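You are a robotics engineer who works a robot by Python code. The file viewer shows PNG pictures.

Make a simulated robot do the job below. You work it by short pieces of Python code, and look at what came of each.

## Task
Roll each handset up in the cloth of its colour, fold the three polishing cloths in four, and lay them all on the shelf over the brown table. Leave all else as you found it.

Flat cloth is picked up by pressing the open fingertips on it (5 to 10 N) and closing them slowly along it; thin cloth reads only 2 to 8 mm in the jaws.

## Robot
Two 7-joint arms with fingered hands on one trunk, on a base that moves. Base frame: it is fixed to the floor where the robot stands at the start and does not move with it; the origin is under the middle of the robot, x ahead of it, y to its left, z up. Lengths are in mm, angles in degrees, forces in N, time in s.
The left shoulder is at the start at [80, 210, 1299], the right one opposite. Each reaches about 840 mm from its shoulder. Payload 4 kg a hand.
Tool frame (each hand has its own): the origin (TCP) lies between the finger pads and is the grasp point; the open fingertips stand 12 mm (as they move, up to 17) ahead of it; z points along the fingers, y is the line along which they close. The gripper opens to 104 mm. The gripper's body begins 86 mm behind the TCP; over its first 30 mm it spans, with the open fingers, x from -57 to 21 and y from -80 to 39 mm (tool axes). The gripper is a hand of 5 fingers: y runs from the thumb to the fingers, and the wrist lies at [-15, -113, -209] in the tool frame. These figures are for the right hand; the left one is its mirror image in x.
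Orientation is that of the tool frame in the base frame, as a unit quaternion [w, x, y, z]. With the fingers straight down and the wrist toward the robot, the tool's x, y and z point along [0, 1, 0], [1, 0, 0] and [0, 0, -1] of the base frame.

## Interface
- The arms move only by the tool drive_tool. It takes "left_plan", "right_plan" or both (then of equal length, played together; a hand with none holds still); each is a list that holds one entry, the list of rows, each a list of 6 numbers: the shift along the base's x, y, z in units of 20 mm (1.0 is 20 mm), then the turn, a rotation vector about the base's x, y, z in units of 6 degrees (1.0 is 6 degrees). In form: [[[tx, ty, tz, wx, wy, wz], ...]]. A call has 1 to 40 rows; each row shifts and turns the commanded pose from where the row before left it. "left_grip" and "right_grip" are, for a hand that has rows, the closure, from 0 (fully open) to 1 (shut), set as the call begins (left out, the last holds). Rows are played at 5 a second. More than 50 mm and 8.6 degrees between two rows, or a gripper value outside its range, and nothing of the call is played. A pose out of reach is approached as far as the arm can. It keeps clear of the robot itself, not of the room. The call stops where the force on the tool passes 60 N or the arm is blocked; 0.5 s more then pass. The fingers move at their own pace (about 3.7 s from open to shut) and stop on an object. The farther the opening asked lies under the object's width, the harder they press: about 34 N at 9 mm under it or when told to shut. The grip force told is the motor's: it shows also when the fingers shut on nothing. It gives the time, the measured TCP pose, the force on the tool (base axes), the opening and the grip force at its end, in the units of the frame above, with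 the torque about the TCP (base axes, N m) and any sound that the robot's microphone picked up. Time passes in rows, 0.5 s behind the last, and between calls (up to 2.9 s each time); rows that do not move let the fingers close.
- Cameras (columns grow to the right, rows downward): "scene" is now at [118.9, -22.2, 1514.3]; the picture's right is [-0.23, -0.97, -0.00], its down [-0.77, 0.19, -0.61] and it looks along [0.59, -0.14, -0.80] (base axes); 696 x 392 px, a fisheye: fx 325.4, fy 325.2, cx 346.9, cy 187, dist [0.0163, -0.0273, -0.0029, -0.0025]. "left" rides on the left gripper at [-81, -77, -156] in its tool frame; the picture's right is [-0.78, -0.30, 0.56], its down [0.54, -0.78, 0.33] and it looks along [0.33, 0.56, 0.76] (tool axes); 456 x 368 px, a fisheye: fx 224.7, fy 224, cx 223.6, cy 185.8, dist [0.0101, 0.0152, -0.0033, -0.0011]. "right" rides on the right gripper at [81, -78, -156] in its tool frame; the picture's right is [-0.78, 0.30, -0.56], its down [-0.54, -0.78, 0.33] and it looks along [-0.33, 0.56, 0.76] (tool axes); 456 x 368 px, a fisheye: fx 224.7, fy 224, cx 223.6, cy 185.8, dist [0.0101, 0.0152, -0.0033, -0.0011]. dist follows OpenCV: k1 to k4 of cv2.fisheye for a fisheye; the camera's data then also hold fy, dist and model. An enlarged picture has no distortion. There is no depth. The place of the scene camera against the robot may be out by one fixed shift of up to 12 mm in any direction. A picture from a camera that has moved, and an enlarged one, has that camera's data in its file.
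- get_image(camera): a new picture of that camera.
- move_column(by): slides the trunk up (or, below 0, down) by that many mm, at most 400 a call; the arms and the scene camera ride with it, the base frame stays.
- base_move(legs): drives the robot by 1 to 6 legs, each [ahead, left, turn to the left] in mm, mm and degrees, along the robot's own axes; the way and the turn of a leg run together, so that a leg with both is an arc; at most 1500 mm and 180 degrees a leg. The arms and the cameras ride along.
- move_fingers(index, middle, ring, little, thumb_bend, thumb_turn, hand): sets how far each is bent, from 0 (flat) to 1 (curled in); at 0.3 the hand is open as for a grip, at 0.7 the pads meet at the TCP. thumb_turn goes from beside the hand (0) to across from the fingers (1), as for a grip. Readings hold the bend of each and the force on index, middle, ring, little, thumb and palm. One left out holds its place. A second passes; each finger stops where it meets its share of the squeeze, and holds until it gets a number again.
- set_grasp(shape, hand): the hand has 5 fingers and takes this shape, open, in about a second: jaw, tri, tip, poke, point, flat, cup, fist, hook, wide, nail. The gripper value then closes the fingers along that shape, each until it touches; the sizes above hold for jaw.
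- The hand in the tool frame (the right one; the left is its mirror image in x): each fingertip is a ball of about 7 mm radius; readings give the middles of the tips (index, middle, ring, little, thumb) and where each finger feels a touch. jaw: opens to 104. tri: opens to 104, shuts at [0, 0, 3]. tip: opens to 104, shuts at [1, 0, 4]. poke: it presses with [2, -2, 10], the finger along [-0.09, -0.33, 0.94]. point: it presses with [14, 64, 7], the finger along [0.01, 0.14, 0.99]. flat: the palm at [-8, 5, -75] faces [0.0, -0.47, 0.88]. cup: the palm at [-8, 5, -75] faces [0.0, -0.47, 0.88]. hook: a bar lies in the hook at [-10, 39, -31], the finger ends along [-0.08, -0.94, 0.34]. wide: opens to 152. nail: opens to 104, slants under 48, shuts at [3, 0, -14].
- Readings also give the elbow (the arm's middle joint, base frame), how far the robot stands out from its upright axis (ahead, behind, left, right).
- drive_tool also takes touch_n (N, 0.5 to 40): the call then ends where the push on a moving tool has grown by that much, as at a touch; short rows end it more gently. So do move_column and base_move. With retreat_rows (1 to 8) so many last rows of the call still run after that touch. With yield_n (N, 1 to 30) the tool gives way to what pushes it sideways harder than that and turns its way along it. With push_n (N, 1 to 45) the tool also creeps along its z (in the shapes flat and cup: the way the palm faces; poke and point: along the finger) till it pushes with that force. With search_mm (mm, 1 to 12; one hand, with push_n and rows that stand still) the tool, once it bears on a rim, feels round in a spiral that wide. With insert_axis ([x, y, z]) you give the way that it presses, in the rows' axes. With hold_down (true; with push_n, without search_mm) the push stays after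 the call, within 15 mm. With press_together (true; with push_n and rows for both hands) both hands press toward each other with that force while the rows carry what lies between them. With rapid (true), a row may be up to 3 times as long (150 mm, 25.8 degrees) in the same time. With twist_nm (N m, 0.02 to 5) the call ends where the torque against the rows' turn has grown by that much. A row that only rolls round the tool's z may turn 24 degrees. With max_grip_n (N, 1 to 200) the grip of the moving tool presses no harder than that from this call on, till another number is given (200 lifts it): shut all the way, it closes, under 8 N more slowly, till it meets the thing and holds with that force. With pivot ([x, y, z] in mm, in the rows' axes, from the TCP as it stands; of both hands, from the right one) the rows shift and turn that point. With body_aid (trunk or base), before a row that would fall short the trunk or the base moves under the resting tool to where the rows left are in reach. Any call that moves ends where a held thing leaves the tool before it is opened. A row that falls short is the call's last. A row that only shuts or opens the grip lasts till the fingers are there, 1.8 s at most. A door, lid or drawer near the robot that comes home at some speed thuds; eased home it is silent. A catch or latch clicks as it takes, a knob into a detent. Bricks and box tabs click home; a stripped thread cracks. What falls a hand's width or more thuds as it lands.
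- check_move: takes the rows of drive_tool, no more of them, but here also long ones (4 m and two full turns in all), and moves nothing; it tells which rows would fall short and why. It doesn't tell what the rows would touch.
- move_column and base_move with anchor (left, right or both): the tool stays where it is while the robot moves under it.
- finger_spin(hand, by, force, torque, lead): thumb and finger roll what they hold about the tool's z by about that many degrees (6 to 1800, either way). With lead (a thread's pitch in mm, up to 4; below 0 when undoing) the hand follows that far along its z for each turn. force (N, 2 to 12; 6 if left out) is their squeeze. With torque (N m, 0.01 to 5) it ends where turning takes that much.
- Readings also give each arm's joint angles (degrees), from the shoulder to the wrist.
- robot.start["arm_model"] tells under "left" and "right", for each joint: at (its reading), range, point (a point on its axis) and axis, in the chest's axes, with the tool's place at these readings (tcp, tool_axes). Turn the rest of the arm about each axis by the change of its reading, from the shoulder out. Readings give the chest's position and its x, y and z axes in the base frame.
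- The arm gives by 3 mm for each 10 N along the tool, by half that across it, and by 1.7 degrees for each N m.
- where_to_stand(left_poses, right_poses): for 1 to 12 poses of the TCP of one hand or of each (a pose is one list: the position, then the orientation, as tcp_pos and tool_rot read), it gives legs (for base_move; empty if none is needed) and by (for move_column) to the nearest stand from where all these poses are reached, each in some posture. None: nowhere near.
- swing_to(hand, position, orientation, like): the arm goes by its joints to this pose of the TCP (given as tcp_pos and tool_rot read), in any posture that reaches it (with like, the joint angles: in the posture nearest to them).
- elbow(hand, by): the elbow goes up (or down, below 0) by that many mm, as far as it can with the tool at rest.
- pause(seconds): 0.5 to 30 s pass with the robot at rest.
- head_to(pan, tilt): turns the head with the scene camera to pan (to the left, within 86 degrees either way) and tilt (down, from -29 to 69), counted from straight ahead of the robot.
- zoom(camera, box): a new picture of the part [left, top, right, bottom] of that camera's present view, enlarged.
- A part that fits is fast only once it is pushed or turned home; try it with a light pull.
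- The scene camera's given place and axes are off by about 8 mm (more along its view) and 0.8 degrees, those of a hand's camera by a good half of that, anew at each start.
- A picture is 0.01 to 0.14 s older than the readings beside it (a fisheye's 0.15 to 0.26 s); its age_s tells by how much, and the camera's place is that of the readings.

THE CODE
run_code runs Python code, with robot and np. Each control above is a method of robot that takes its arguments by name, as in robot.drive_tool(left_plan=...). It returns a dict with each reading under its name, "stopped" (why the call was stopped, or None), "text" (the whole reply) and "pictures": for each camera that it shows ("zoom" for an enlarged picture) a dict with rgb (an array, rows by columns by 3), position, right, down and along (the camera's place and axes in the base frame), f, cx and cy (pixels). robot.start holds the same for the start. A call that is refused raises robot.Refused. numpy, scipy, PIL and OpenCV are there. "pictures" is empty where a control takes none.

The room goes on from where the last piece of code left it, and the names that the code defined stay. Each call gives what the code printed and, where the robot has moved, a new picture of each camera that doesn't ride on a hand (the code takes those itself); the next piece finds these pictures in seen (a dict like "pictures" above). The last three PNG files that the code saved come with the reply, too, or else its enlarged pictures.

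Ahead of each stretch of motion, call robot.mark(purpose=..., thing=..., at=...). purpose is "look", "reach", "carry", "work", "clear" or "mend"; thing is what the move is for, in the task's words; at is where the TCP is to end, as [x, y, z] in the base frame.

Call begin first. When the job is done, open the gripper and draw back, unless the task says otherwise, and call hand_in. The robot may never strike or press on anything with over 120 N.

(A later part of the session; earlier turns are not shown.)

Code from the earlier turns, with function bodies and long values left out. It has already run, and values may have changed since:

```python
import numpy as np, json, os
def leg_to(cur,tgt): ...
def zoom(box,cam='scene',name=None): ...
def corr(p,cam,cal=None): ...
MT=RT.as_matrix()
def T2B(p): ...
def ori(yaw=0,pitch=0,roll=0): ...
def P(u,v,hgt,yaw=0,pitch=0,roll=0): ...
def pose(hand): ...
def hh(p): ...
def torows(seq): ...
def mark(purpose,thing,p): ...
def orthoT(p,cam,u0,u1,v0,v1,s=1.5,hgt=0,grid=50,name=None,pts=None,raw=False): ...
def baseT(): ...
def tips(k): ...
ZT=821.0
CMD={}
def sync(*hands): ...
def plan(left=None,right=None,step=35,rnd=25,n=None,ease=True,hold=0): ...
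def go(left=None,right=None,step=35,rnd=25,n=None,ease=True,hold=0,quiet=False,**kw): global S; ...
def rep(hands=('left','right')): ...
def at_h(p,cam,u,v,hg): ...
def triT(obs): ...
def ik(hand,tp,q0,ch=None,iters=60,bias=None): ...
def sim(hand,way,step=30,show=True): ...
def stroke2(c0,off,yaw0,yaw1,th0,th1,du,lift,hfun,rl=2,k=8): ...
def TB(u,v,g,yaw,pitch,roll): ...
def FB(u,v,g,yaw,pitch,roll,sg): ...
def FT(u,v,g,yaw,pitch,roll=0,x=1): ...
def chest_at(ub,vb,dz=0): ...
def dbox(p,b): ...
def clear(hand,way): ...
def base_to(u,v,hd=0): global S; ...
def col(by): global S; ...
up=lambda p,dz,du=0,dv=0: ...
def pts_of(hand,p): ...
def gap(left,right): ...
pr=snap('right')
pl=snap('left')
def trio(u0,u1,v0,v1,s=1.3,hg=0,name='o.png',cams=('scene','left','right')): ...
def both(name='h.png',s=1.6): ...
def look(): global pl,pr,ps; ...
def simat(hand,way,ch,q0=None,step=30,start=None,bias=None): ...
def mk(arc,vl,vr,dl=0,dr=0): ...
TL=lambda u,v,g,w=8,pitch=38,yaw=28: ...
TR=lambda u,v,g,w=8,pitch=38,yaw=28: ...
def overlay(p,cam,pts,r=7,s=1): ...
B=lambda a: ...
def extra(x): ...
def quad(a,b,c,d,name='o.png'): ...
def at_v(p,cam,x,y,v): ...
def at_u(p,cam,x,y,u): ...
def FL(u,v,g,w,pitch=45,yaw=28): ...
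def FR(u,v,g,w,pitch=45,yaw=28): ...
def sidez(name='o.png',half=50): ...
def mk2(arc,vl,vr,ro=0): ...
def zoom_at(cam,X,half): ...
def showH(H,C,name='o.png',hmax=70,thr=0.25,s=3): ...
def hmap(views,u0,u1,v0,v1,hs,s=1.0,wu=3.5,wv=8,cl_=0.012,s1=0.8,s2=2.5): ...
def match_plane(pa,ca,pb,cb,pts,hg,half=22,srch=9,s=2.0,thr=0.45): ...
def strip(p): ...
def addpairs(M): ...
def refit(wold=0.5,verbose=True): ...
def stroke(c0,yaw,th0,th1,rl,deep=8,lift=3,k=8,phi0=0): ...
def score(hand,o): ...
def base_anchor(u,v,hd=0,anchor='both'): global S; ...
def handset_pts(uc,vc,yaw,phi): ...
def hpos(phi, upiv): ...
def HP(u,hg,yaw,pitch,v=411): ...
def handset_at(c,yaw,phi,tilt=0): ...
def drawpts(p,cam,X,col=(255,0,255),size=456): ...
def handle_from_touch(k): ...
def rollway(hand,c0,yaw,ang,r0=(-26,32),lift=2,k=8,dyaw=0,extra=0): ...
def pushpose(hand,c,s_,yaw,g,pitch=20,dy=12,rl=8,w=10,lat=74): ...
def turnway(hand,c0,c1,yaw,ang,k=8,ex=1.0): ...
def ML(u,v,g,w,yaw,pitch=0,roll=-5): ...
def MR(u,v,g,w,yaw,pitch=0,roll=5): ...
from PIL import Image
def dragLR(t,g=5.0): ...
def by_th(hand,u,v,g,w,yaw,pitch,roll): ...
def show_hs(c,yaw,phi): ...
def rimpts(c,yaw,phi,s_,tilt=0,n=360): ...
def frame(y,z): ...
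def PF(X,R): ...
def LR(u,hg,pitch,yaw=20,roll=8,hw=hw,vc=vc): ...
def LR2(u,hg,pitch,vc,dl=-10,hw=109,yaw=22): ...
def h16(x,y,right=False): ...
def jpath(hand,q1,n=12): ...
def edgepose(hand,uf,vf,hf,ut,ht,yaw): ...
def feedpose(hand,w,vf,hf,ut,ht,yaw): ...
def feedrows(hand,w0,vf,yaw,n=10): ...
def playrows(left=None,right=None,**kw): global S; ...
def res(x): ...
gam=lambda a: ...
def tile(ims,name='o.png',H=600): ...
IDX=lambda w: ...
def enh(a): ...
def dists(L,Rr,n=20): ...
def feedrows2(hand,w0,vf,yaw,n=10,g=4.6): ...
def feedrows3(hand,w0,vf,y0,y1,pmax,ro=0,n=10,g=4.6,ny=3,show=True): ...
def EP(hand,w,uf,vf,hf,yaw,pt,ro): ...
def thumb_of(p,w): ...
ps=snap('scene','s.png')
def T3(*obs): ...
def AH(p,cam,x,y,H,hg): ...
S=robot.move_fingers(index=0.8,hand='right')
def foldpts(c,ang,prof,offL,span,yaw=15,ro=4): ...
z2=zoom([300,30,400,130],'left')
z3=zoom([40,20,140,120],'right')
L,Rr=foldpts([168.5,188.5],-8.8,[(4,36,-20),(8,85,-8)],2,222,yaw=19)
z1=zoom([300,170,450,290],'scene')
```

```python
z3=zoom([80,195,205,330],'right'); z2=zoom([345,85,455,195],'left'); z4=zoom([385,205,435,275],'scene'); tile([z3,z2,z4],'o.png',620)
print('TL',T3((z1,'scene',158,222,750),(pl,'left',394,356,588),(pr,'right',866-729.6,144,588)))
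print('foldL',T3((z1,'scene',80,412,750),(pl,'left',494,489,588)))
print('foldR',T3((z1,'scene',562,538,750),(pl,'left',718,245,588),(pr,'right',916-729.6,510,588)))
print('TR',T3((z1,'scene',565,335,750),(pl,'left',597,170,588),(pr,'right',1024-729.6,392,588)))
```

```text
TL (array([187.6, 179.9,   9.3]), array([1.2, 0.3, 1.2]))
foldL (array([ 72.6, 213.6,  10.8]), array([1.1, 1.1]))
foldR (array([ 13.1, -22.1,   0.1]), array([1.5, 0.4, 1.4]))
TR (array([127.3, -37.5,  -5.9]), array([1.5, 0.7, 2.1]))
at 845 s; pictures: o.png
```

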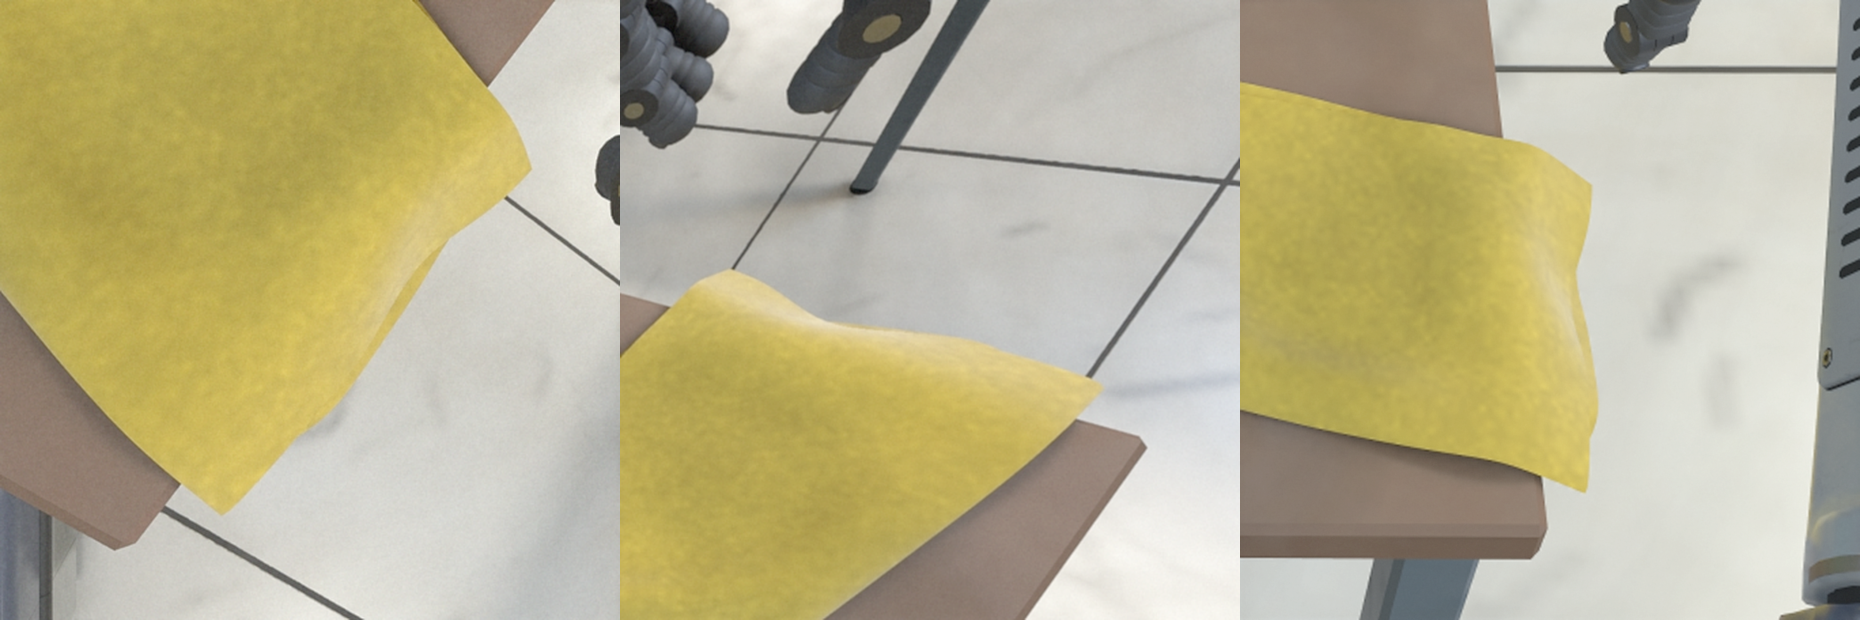

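```python
sync()
Y=76
def TH(u,v,h_,w,pt,yaw=Y,ro=0): 
    R=ori(yaw,pt,ro); return (np.array([u,v,ZT+h_])-R.apply([0,-w/2-7.8,2.5]),R)
pre=TH(62,-62,-22,60,40); a1=TH(66,-45,-33,60,42); a2=TH(72,-21,-30,60,42); cl=TH(73,-21,-4,2,42)
arc=[P(80,0,55,Y,32),P(92,50,105,Y,16),P(108,112,105,Y,0),P(120,160,62,Y,-16),P(126,180,26,Y,-25)]
for dz in (0,-60,-100):
    ch=chest_at(-417,135,dz); 
    q0=ik('right',up(pre,-dz if dz else 60),S['right_joint angles'],iters=100)[0]
    o=simat('right',[a1,a2,cl]+arc,ch,q0=q0,start=pre,step=20); print(dz,score('right',o),o[:,:7].min(0).round(),o[:,:7].max(0).round())
print(hh(pre[0]),hh(a2[0]),hh(a2[0]+a2[1].apply([-11,37,4])))
o=sim('right',[P(110,-70,110,45,18,0),up(pre,100)])
```

```text
0 (16, 11, 0) [ -28.   26.    6.   23.    5.  -99. -128.] [ 16.  54.  34.  73.  53. -72. -53.]
-60 (10, 7, 0) [ -27.   26.    3.   38.    7. -105. -114.] [  9.  53.  35.  80.  57. -83. -51.]
-100 (6, 7, 0) [ -27.   27.    1.   43.    8. -109. -105.] [  6.  55.  35.  83.  60. -90. -49.]
[ 68.6 -35.5   4.2] [78.4  4.6 -2.8] [96.4 31.2 18.9]
end [   6.   28.   35.   57.   57. -109. -104.    0.] min [ -19.   19.   29.   57.   -1. -109. -104.    0.] max [  6.  29.  36.  85.  57. -75. -19.   0.] elbow [-210.5  -75.1  219.3]
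at 845 s; pictures: none, as the robot has not moved
```

```python
Rr=[P(105,-70,85,42,15,0),P(66,-58,45,70,36,0),pre]; L=[P(175,290,115,-32,4,-4),P(160,385,125,-38,12,-4)]
print(score('right',sim('right',Rr)),score('left',sim('left',L))); gap(L,Rr); gap(L,Rr+[a1,a2,cl]+arc)
mark('reach','yellow polishing cloth',a2)
go(left=L,right=Rr,step=28,right_grip=1-60/104)
look(); both(); print(tips('right'))
```

```text
end [  16.   33.   33.   28.   48.  -99. -125.    0.] min [ -19.   17.   29.   28.   -1. -101. -125.    0.] max [ 16.  33.  37.  85.  53. -74. -19.   0.] elbow [-189.1 -102.6  231.9]
end [ -6.  37.  46.  71.  22. -88. -72.   0.] min [-31.  36.  37.  60.  -6. -88. -72.   0.] max [ -6.  42.  46.  74.  22. -72. -30.   0.] elbow [-170.5  315.6  244.3]
(14, 10, 0) (27, 6, 0)
hand gap min 80 at 0 end 392
hand gap min 80 at 0 end 116
L [160.8 385.1 124.8] ypr [-37.8  12.   -3.6] F [ 1.5 -1.1 -1.2] w 22.8 gf 0.2 ff [0.0, 0.1, 0.0, 0.1, 0.0, 0.1] q [-6, 36, 46, 72, 23, -88, -72]
R [ 68.9 -35.3   5.1] ypr [75.6 40.3 -0.1] F [ 0.3 -2.6  1.4] w 58.9 gf 0.0 ff [0.1, 0.0, 0.0, 0.0, 0.1, 0.0] q [16, 32, 32, 30, 50, -99, -125]
[[ 70.8  -4.5  26.4]
 [ 87.6  -8.3  26.1]
 [102.1 -14.1  29.9]
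 [115.3 -23.5  40.3]
 [ 61.5 -61.5 -21.7]]
at 849 s; pictures: scene, h.png
```

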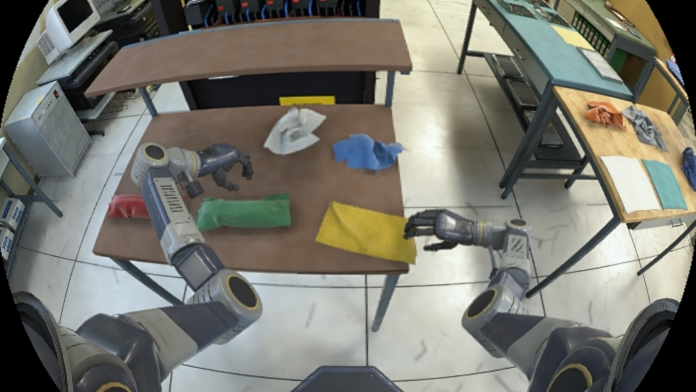

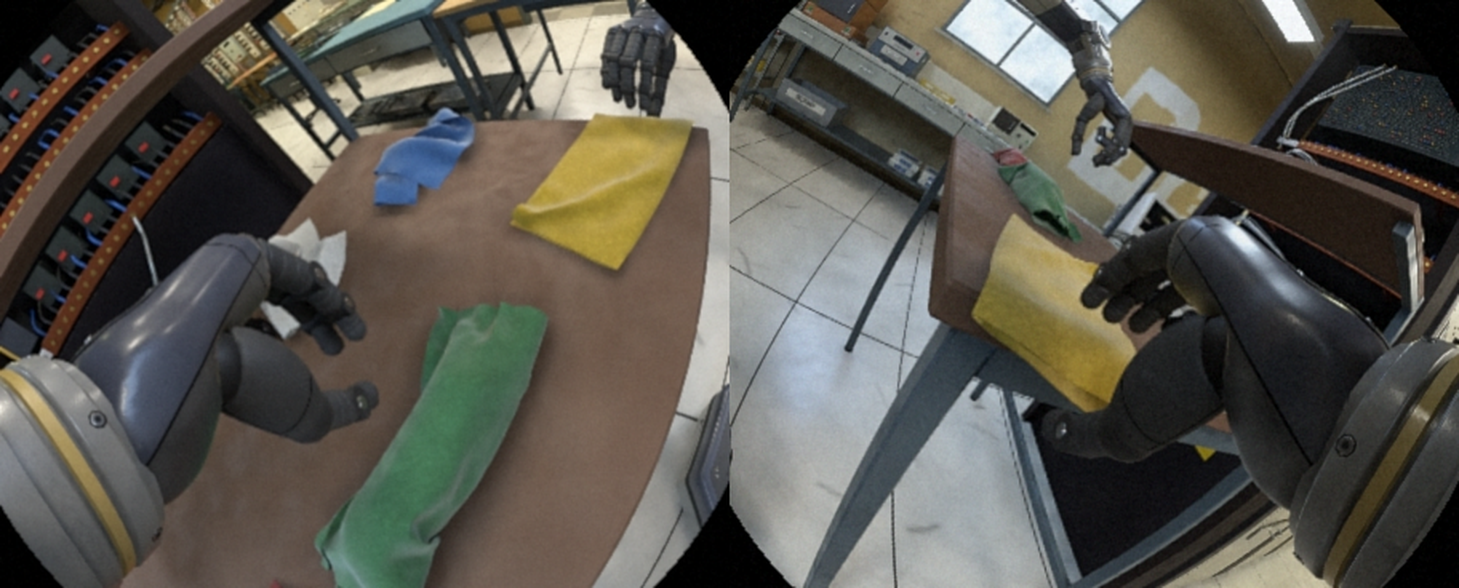

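```python
z5=zoom([135,150,325,310],'right'); 
X=np.array([[13,-22,0],[72,-30,-15],[72,-25,-25],[127,-37,-6],[72,-7,0],[72,-7,-25]],float)
tile([drawpts(z5,'right',X,(0,255,255),900)],'o.png',900)
```

```text
at 849 s; pictures: o.png
```

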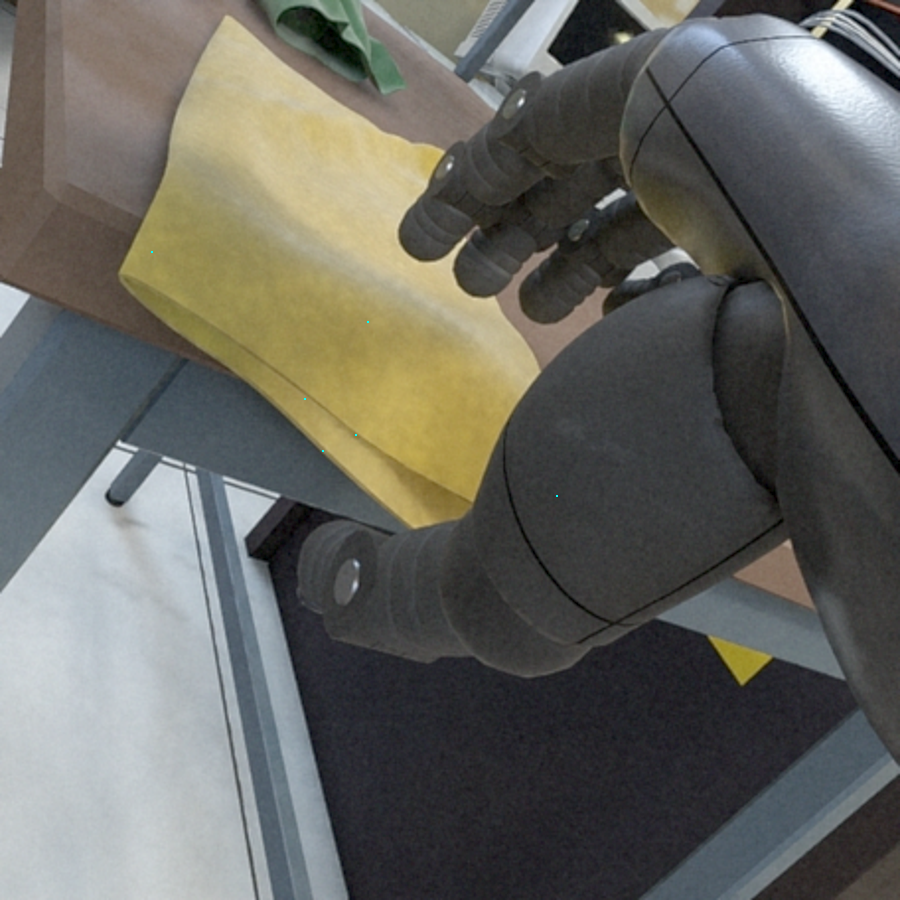

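```python
a1=TH(65,-46,-39,68,42); a2=TH(72,-19,-38,68,42)
print(score('right',sim('right',[a1,a2])))
mark('reach','yellow polishing cloth',a2)
go(right=[a1,a2],step=12,rnd=8,right_grip=1-68/104)
look(); z5=zoom([135,150,325,310],'right'); z4=zoom([385,205,455,275],'scene'); tile([z5,z4],'o.png',700); print(tips('right'))
```

```text
end [  12.   34.   33.   22.   52.  -93. -128.    0.] min [  12.   33.   32.   21.   49.  -99. -129.    0.] max [  16.   35.   33.   28.   52.  -93. -125.    0.] elbow [-183.6  -93.2  234.7]
(16, 7, 0)
R [79.5  9.6 -7.5] ypr [75.7 42.2 -0.2] F [-1.7 -0.7  1.3] w 66.9 gf 0.1 ff [0.1, 0.0, 0.1, 0.0, 0.0, 0.0] q [11, 33, 33, 24, 53, -94, -127]
[[ 81.7  42.5  17.2]
 [ 98.3  39.1  16.2]
 [112.4  32.8  20.7]
 [126.5  21.7  31.7]
 [ 73.  -19.1 -37.8]]
at 850 s; pictures: scene, o.png
```

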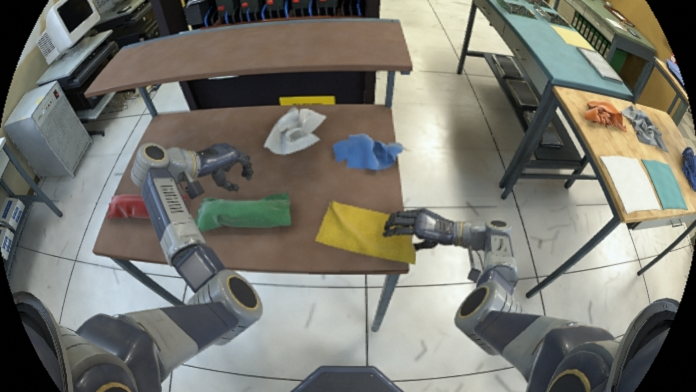

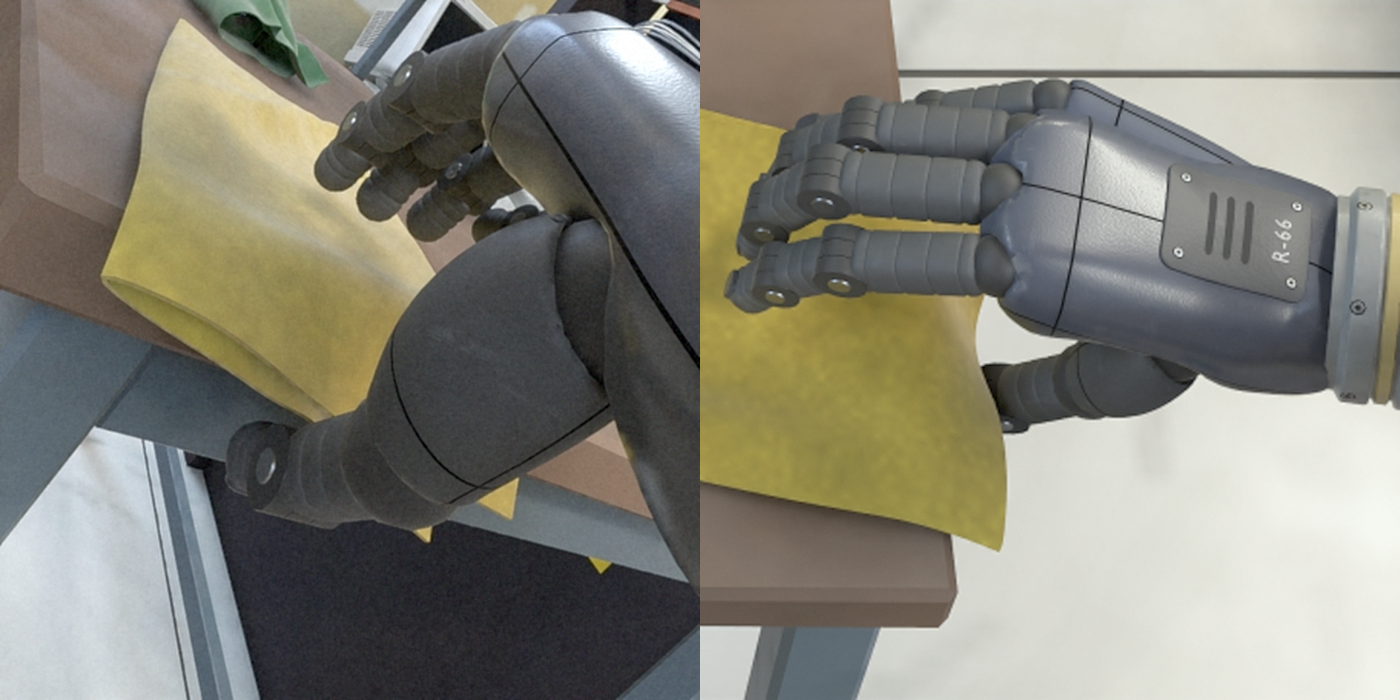

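```python
import inspect
look(); both()
Image.fromarray(ps['rgb']).resize((1392,784),Image.LANCZOS).save('s.png')
rep()
```

```text
L [160.8 385.2 124.5] ypr [-37.6  11.9  -3.7] F [ 1.5 -1.1 -1.3] w 22.8 gf 0.1 ff [0.1, 0.0, 0.0, 0.0, 0.0, 0.1] q [-6, 36, 46, 72, 23, -88, -72]
R [79.5  9.6 -7.5] ypr [75.7 42.2 -0.2] F [-1.7 -0.7  1.3] w 66.9 gf 0.1 ff [0.1, 0.0, 0.1, 0.0, 0.0, 0.0] q [11, 33, 33, 24, 53, -94, -127]
at 850 s; pictures: h.png, s.png
```

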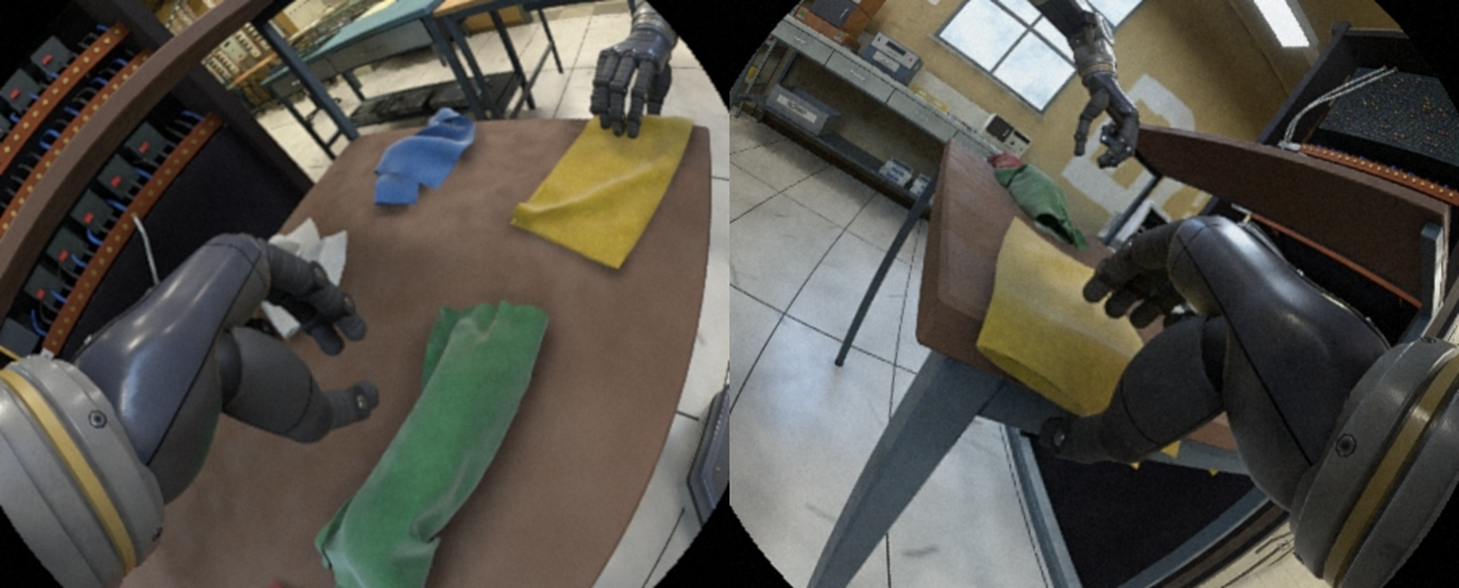

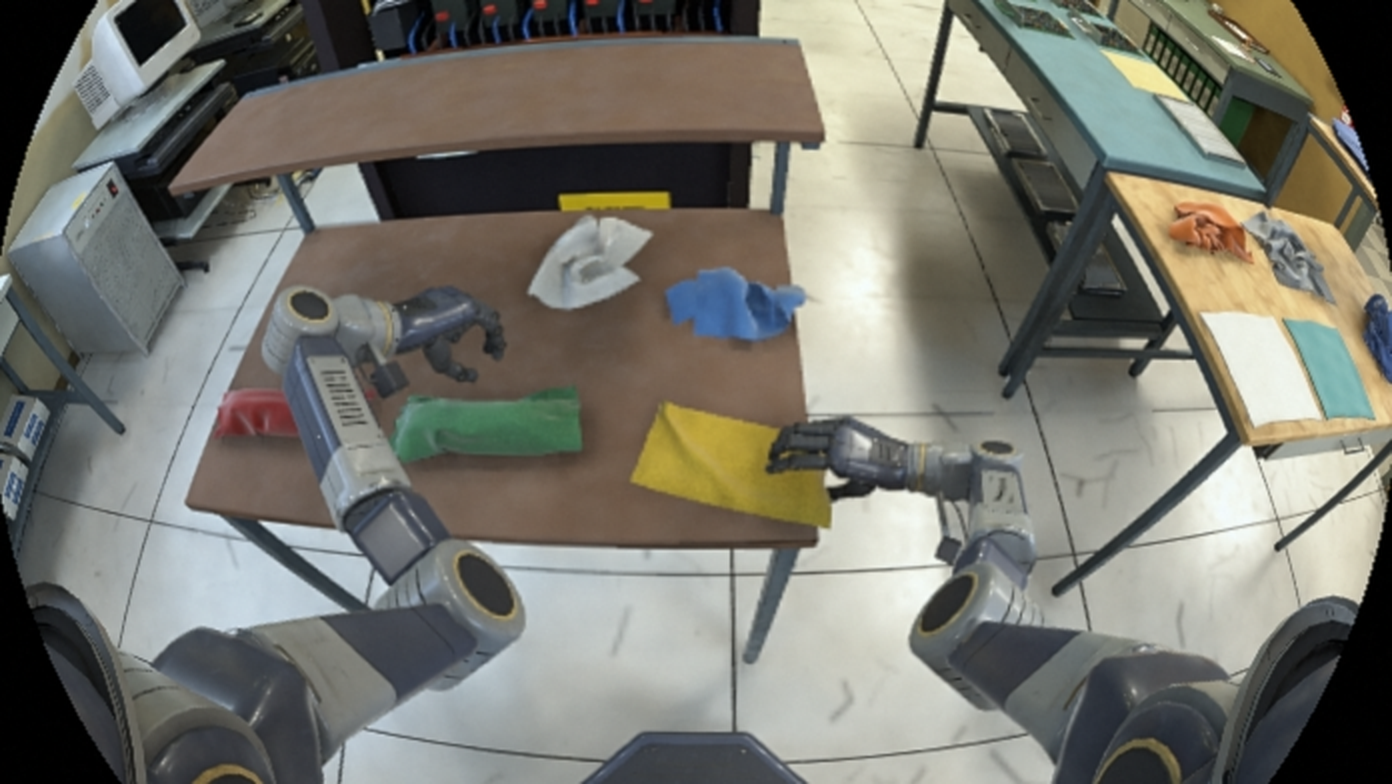

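```python
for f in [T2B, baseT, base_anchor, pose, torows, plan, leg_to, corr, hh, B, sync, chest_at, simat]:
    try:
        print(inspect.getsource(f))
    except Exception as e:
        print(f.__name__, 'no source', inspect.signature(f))
import types
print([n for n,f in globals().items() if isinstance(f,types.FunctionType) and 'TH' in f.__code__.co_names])
print(tips('right').round(1))
```

```text
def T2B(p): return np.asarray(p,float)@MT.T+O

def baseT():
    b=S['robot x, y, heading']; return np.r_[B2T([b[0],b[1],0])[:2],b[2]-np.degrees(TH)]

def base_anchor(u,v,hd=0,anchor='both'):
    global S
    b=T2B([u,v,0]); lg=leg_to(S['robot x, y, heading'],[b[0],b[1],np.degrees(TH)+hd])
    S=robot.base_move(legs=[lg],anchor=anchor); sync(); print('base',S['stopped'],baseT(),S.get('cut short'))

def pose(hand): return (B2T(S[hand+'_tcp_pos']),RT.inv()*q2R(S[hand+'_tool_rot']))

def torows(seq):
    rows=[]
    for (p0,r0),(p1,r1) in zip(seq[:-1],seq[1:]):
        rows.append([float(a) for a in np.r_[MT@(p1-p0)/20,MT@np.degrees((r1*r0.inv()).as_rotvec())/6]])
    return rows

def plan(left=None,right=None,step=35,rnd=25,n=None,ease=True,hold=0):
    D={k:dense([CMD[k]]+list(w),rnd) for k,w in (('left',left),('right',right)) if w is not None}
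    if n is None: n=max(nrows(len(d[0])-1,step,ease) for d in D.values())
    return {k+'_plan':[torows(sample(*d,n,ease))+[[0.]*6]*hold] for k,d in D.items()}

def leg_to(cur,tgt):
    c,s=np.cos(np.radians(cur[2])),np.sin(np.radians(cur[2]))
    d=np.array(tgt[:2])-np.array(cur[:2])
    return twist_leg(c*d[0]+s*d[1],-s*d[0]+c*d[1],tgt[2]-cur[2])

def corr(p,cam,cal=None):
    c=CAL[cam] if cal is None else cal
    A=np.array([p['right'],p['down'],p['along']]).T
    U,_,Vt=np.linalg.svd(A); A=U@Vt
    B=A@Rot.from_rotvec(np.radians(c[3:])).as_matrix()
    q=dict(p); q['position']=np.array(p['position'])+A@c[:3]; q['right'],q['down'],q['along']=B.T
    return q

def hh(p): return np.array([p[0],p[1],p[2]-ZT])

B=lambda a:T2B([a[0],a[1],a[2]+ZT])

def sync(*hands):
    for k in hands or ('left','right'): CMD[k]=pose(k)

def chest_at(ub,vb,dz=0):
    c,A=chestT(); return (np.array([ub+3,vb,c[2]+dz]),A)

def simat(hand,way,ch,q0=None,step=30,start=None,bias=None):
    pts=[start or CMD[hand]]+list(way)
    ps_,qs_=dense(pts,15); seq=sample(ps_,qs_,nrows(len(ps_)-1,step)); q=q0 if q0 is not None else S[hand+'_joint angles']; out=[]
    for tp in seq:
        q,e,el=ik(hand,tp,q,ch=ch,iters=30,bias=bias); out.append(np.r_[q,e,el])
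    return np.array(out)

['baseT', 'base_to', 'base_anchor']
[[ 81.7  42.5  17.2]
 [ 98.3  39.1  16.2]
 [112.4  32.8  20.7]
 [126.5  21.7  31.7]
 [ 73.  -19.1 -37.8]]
at 850 s; pictures: none, as the robot has not moved
```

```python
THB=TH
TH=float(np.arctan2(MT[1,0],MT[0,0])); print(np.degrees(TH), baseT())
ws=[67-5.6*(i+1) for i in range(12)]
hs=[-32,-26,-20,-15,-11,-8,-6,-5,-4,-3,-3,-3]
way=[THB(73,-19.5,h_,max(w,-1),42) for w,h_ in zip(ws,hs)]
for (p,R),w in zip(way,ws):
    print(round(w,1),hh(p).round(1),'mid',hh(p+R.apply([-11,max(w,-1)/2+7.3,4])).round(1),'idx',hh(p+R.apply([6,max(w,-1)/2+7.3,4])).round(1))
```

```text
-93.1 [-417.2  135.1    0.1]
61.4 [79.5  6.6 -4.4] mid [97.7 34.  18.1] idx [81.2 38.1 18.1]
55.8 [79.   4.6 -0.3] mid [96.7 29.9 20.3] idx [80.2 34.  20.3]
50.2 [78.5  2.6  3.9] mid [95.7 25.9 22.6] idx [79.2 30.  22.6]
44.6 [78.   0.6  7. ] mid [94.6 21.9 23.8] idx [78.2 26.  23.8]
39.0 [77.5 -1.4  9.1] mid [93.6 17.8 24.1] idx [77.1 21.9 24.1]
33.4 [77.  -3.5 10.3] mid [92.6 13.8 23.3] idx [76.1 17.9 23.3]
27.8 [76.5 -5.5 10.4] mid [91.6  9.7 21.6] idx [75.1 13.9 21.6]
22.2 [76.  -7.5  9.5] mid [90.6  5.7 18.8] idx [74.1  9.8 18.8]
16.6 [75.5 -9.5  8.6] mid [89.6  1.7 16.1] idx [73.1  5.8 16.1]
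11.0 [ 75.  -11.5   7.8] mid [88.6 -2.4 13.3] idx [72.1  1.7 13.3]
5.4 [ 74.5 -13.6   5.9] mid [87.6 -6.4  9.6] idx [71.1 -2.3  9.6]
-0.2 [ 74.  -15.6   4. ] mid [ 86.6 -10.4   5.9] idx [70.1 -6.3  5.9]
at 850 s; pictures: none, as the robot has not moved
```

```python
way=way+[way[-1]]*4
mark('reach','yellow polishing cloth',way[-1])
playrows(right=way,right_grip=1,max_grip_n=11)
look(); both()
```

```text
R [ 75.9 -16.4   8.2] ypr [75.7 42.7 -0.2] F [0.3 2.1 8.9] w 0.0 gf 10.6 ff [0.0, 0.0, 0.0, 0.1, 0.0, 0.0] q [14, 33, 33, 27, 52, -98, -126]
at 854 s; pictures: scene, h.png
```

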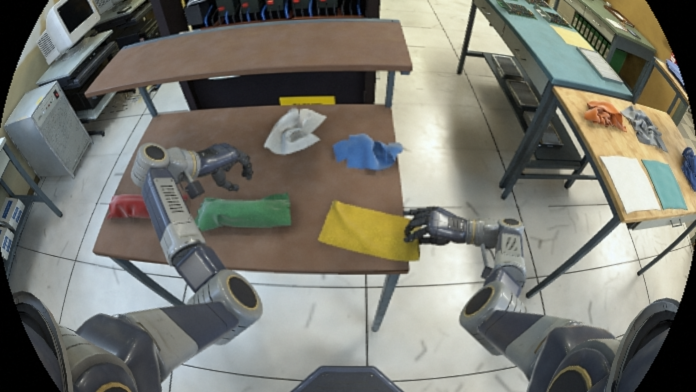

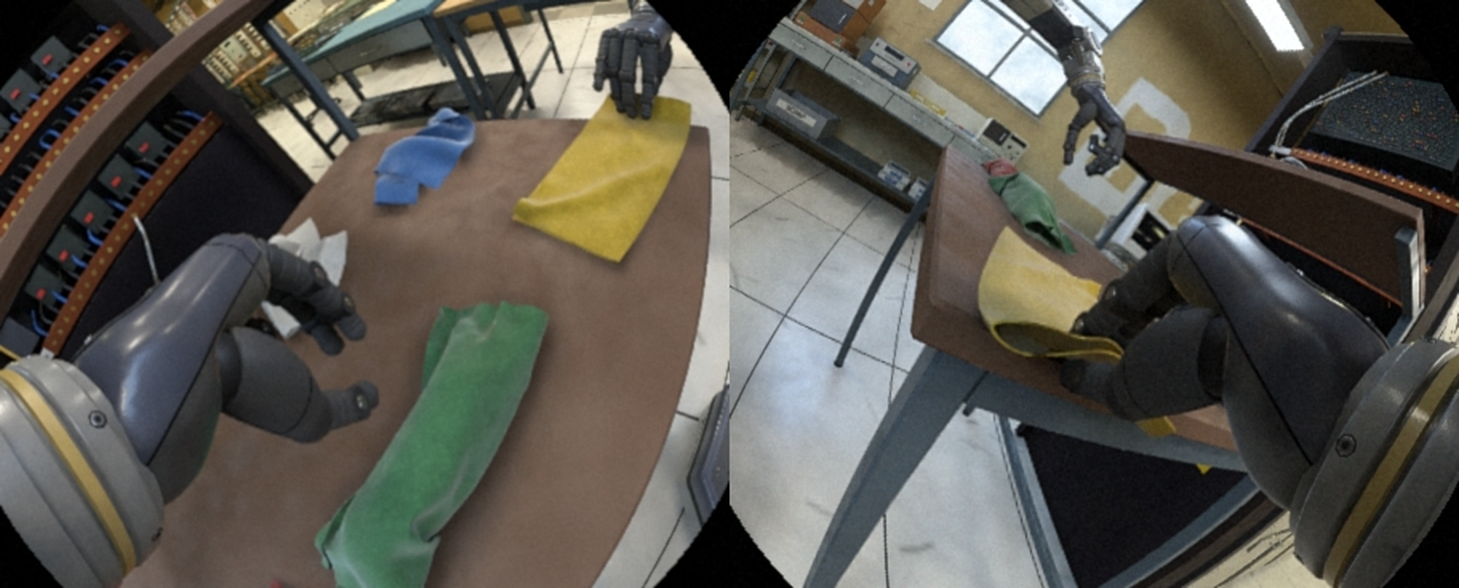

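```python
arc=[P(80,0,52,76,32),P(92,48,100,76,16),P(107,108,102,76,0),P(118,150,62,76,-15)]
o=sim('right',arc); gap([CMD['left']],arc)
```

```text
end [-24.  42.  10.  51.  12. -82. -60.   0.] min [ -24.   26.   10.   25.   12.  -98. -126.    0.] max [ 15.  42.  33.  72.  52. -82. -60.   0.] elbow [-167.6    9.1  258.3]
hand gap min 150 at 30 end 150
at 854 s; pictures: none, as the robot has not moved
```

```python
mark('work','yellow polishing cloth',arc[-1])
go(right=arc,step=24)
look(); both()
orthoT(ps,'scene',-30,260,-60,300,s=2.5,name='o.png')
```

```text
R [118.8 150.7  62.6] ypr [ 75.8 -14.9  -0.1] F [ 0.3 -0.8  1.5] w 0.0 gf 11.1 ff [0.0, 0.0, 0.1, 0.0, 0.0, 0.0] q [-25, 42, 11, 52, 12, -82, -60]
at 858 s; pictures: scene, h.png, o.png
```

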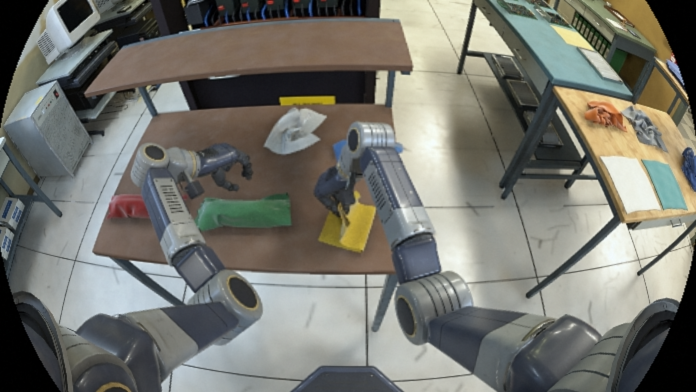

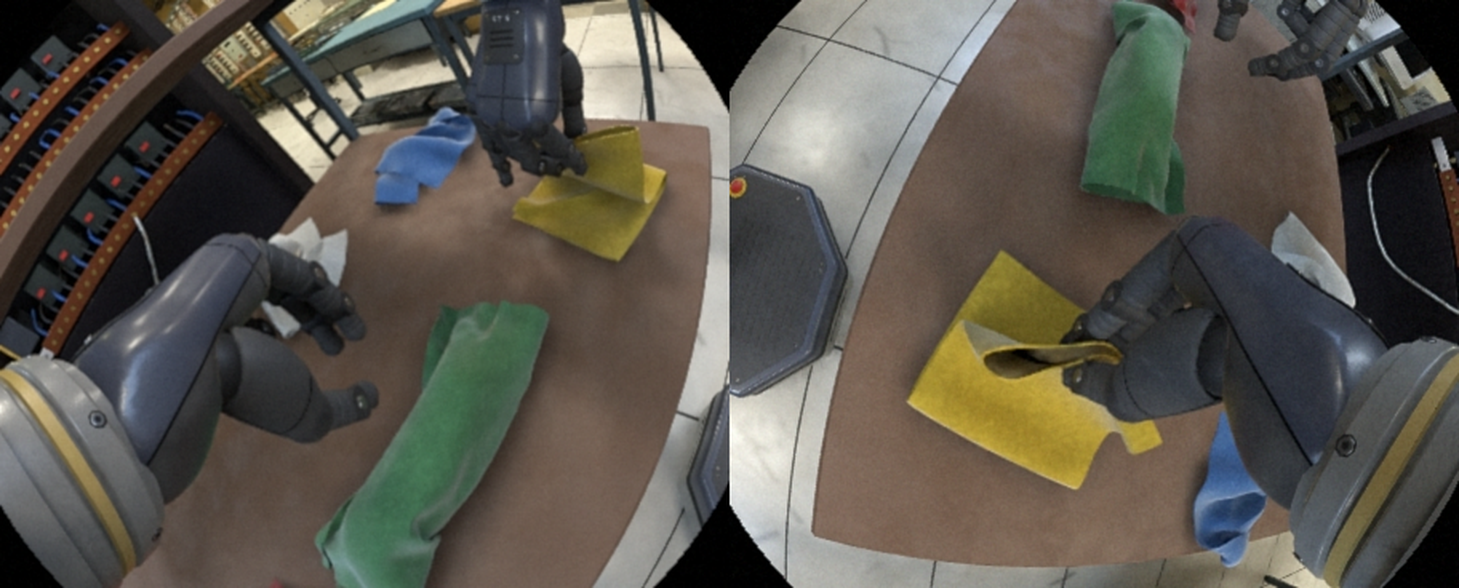

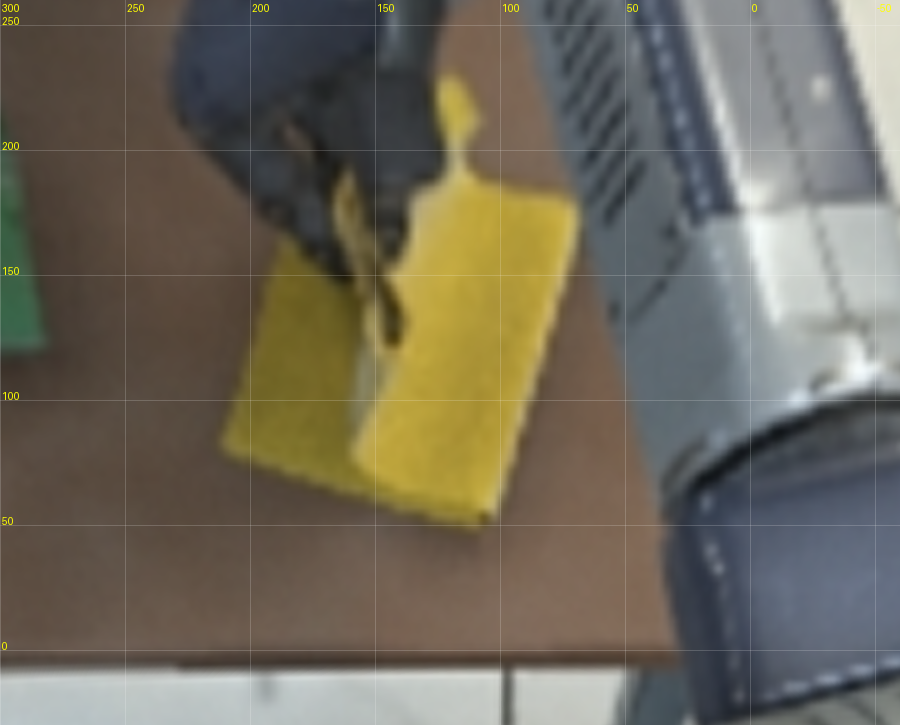

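```python
zr=zoom([100,140,290,320],'right'); zl=zoom([300,60,430,180],'left'); zs=zoom([305,180,390,262],'scene')
tile([zr,zl,zs],'o.png',560)
for x,y in [(1003,251),(908,401),(1076,489)]:
    print(AH(pr,'right',x-730,y,589,3).round(1))
for x,y in [(621,261),(514,217),(666,174)]:
    print(AH(pl,'left',x,y,589,3).round(1))
```

```text
[ 72.7 207.6   3. ]
[41.1 99.2  3. ]
[166.4  60.5   3. ]
[ 72.1 204.6   3. ]
[189.2 174.1   3. ]
[44.9 88.8  3. ]
at 858 s; pictures: o.png
```

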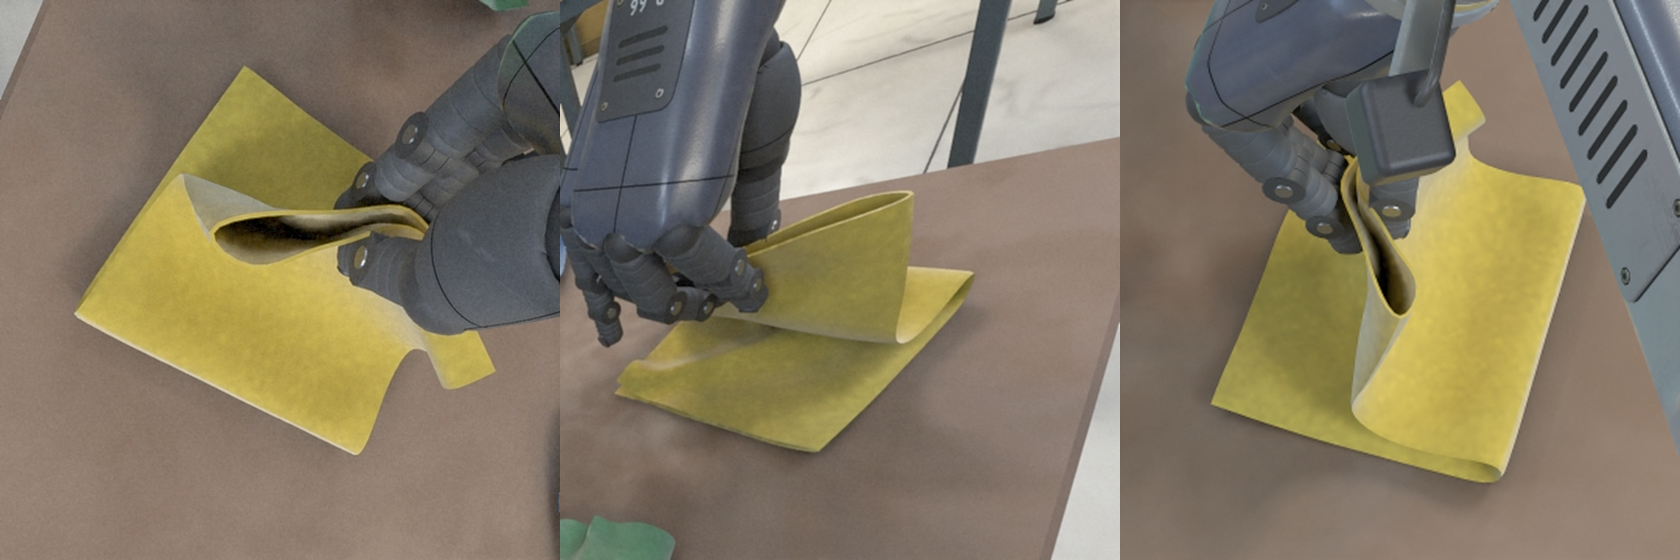

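```python
arc2=[P(123,167,42,76,-28),P(125,175,24,76,-38)]
o=sim('right',arc2); gap([CMD['left']],arc2)
print(S['right_fingertips']); 
p,R=arc2[-1]; print(np.array([hh(p+R.apply(t)) for t in S['right_fingertips']]).round(1))
```

```text
end [-30.  74.   2.   2.  -3. -62. -45. 108.] min [-30.  42.   2.   2.  -3. -82. -60.   0.] max [-25.  74.  11.  52.  12. -62. -45. 108.] elbow [-91.2  70.  389.4]
hand gap min 111 at 30 end 111
[[7.2, 3.0, 3.9], [-11.2, 2.0, 3.9], [-27.0, 0.1, -0.7], [-43.3, 42.6, -12.5], [-0.4, -8.5, 3.1]]
[[118.  176.7  19.1]
 [135.7 171.5  19.7]
 [151.3 169.   24.5]
 [177.  204.6   7.6]
 [123.3 166.6  26.8]]
at 858 s; pictures: none, as the robot has not moved
```

```python
arc2=[P(123,166,42,76,-22,0),P(125,174,22,76,-27,0)]
o=sim('right',arc2)
for ro in (-6,6):
    print(ro); o=sim('right',[P(123,166,42,76,-24,ro/2),P(125,174,22,76,-32,ro)])
p,R=arc2[-1]; print(np.array([hh(p+R.apply(t)) for t in S['right_fingertips']]).round(1))
```

```text
end [-28.  54.   6.  24.   3. -72. -53.   0.] min [-28.  42.   6.  24.   3. -82. -60.   0.] max [-25.  54.  11.  52.  12. -72. -53.   0.] elbow [-132.1   38.9  300.8]
-6
end [-30.  53.   3.  26.  -2. -72. -50.   0.] min [-30.  42.   3.  26.  -2. -82. -60.   0.] max [-25.  53.  11.  52.  12. -72. -50.   0.] elbow [-139.    45.4  297.4]
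6
end [-26.  67.   6.   2.   2. -69. -49.   9.] min [-26.  42.   6.   2.   2. -82. -60.   0.] max [-25.  67.  11.  52.  12. -69. -49.   9.] elbow [-97.3  50.1 355.6]
[[118.2 176.6  17.2]
 [135.9 171.3  17.6]
 [151.3 167.9  22.6]
 [177.6 205.9  13.8]
 [123.2 165.2  23.1]]
at 858 s; pictures: none, as the robot has not moved
```

```python
arc2=[P(123,166,42,76,-23,0),P(125,174,22,76,-29,-1)]
o=sim('right',arc2)
mark('work','yellow polishing cloth',arc2[-1])
go(right=arc2,step=14)
look()
zr=zoom([100,140,290,320],'right'); zl=zoom([300,60,430,180],'left'); zs=zoom([305,180,390,262],'scene')
tile([zr,zl,zs],'o.png',560)
```

```text
end [-28.  55.   5.  23.   2. -72. -52.   0.] min [-28.  42.   5.  23.   2. -82. -60.   0.] max [-25.  55.  11.  52.  12. -72. -52.   0.] elbow [-130.3   42.3  304.8]
R [126.1 174.7  22.4] ypr [ 75.7 -28.6  -1.1] F [-2.8  0.1  3.3] w 0.0 gf 11.0 ff [0.0, 0.0, 0.0, 0.0, 0.0, 0.1] q [-28, 55, 5, 24, 2, -72, -51]
at 860 s; pictures: scene, o.png
```

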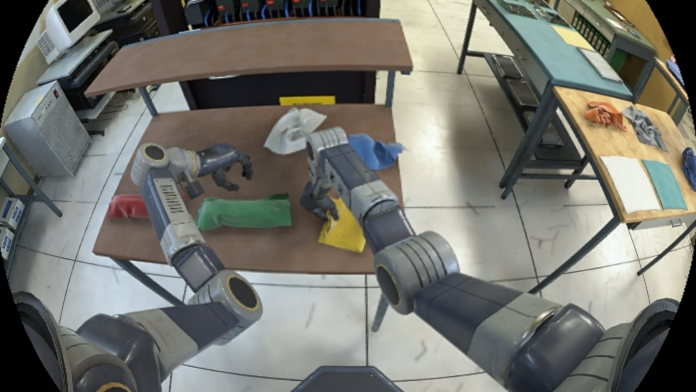

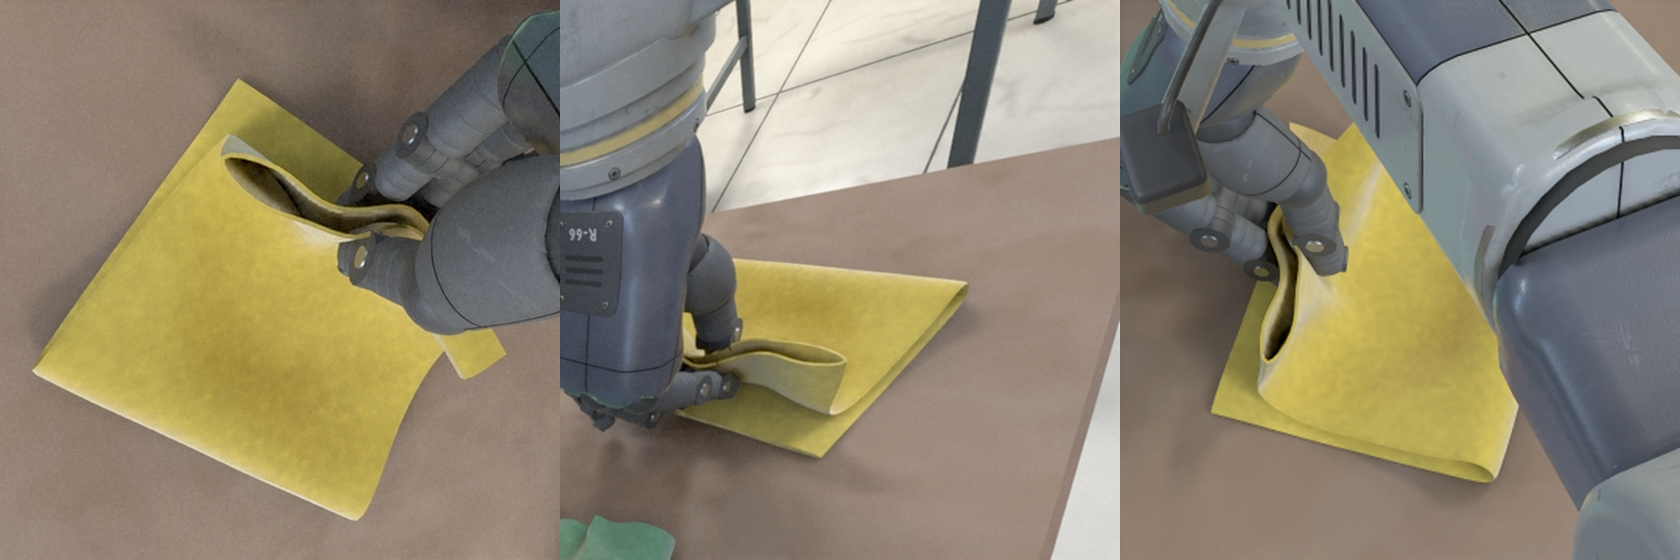

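```python
ws=[0,5.6,11.2,16.8,22.4,28,33.6,39,40,40]
pts=[-27,-24,-21,-18,-15,-12,-10,-8,-7,-6]
way=[THB(123.5+0.35*i,166.5+1.3*i,24+1.2*i,w,p_) for i,(w,p_) in enumerate(zip(ws,pts))]
for (p,R),w in zip(way,ws):
    print(round(w,1),hh(p).round(1),'mid',hh(p+R.apply([-11,w/2+7.3,4])).round(1))
o=sim('right',way)
mark('clear','yellow polishing cloth',way[-1])
playrows(right=way,right_grip=1-40/104)
look()
zr=zoom([100,140,290,320],'right'); zl=zoom([300,60,430,180],'left'); zs=zoom([305,180,390,262],'scene')
tile([zr,zl,zs],'o.png',560)
```

```text
0 [125.5 174.3  22.7] mid [137.3 176.2  15.8]
5.6 [126.4 178.2  23.2] mid [139.  182.9  15.4]
11.2 [127.4 182.1  23.9] mid [140.7 189.7  15.6]
16.8 [128.5 186.1  25. ] mid [142.5 196.7  16.3]
22.4 [129.5 190.1  26.3] mid [144.2 203.8  17.6]
28 [130.5 194.2  27.9] mid [146.  210.9  19.6]
33.6 [131.6 198.2  29.4] mid [147.8 217.9  21.3]
39 [132.6 202.2  31.1] mid [149.5 224.7  23.4]
40 [133.  204.   32.7] mid [150.2 227.1  25.4]
40 [133.4 205.3  34.4] mid [150.5 228.6  27.5]
end [-27.  45.  14.  39.  18. -69. -65.   0.] min [-28.  45.   5.  23.   2. -72. -65.   0.] max [-27.  55.  14.  39.  18. -69. -52.   0.] elbow [-160.8   23.6  267.2]
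R [133.9 205.5  34.4] ypr [75.7 -5.8  0.1] F [-0.5 -0.6 -1.8] w 39.5 gf 0.1 ff [0.2, 0.0, 0.1, 0.1, 0.0, 0.0] q [-27, 45, 14, 40, 18, -69, -64]
at 862 s; pictures: scene, o.png
```

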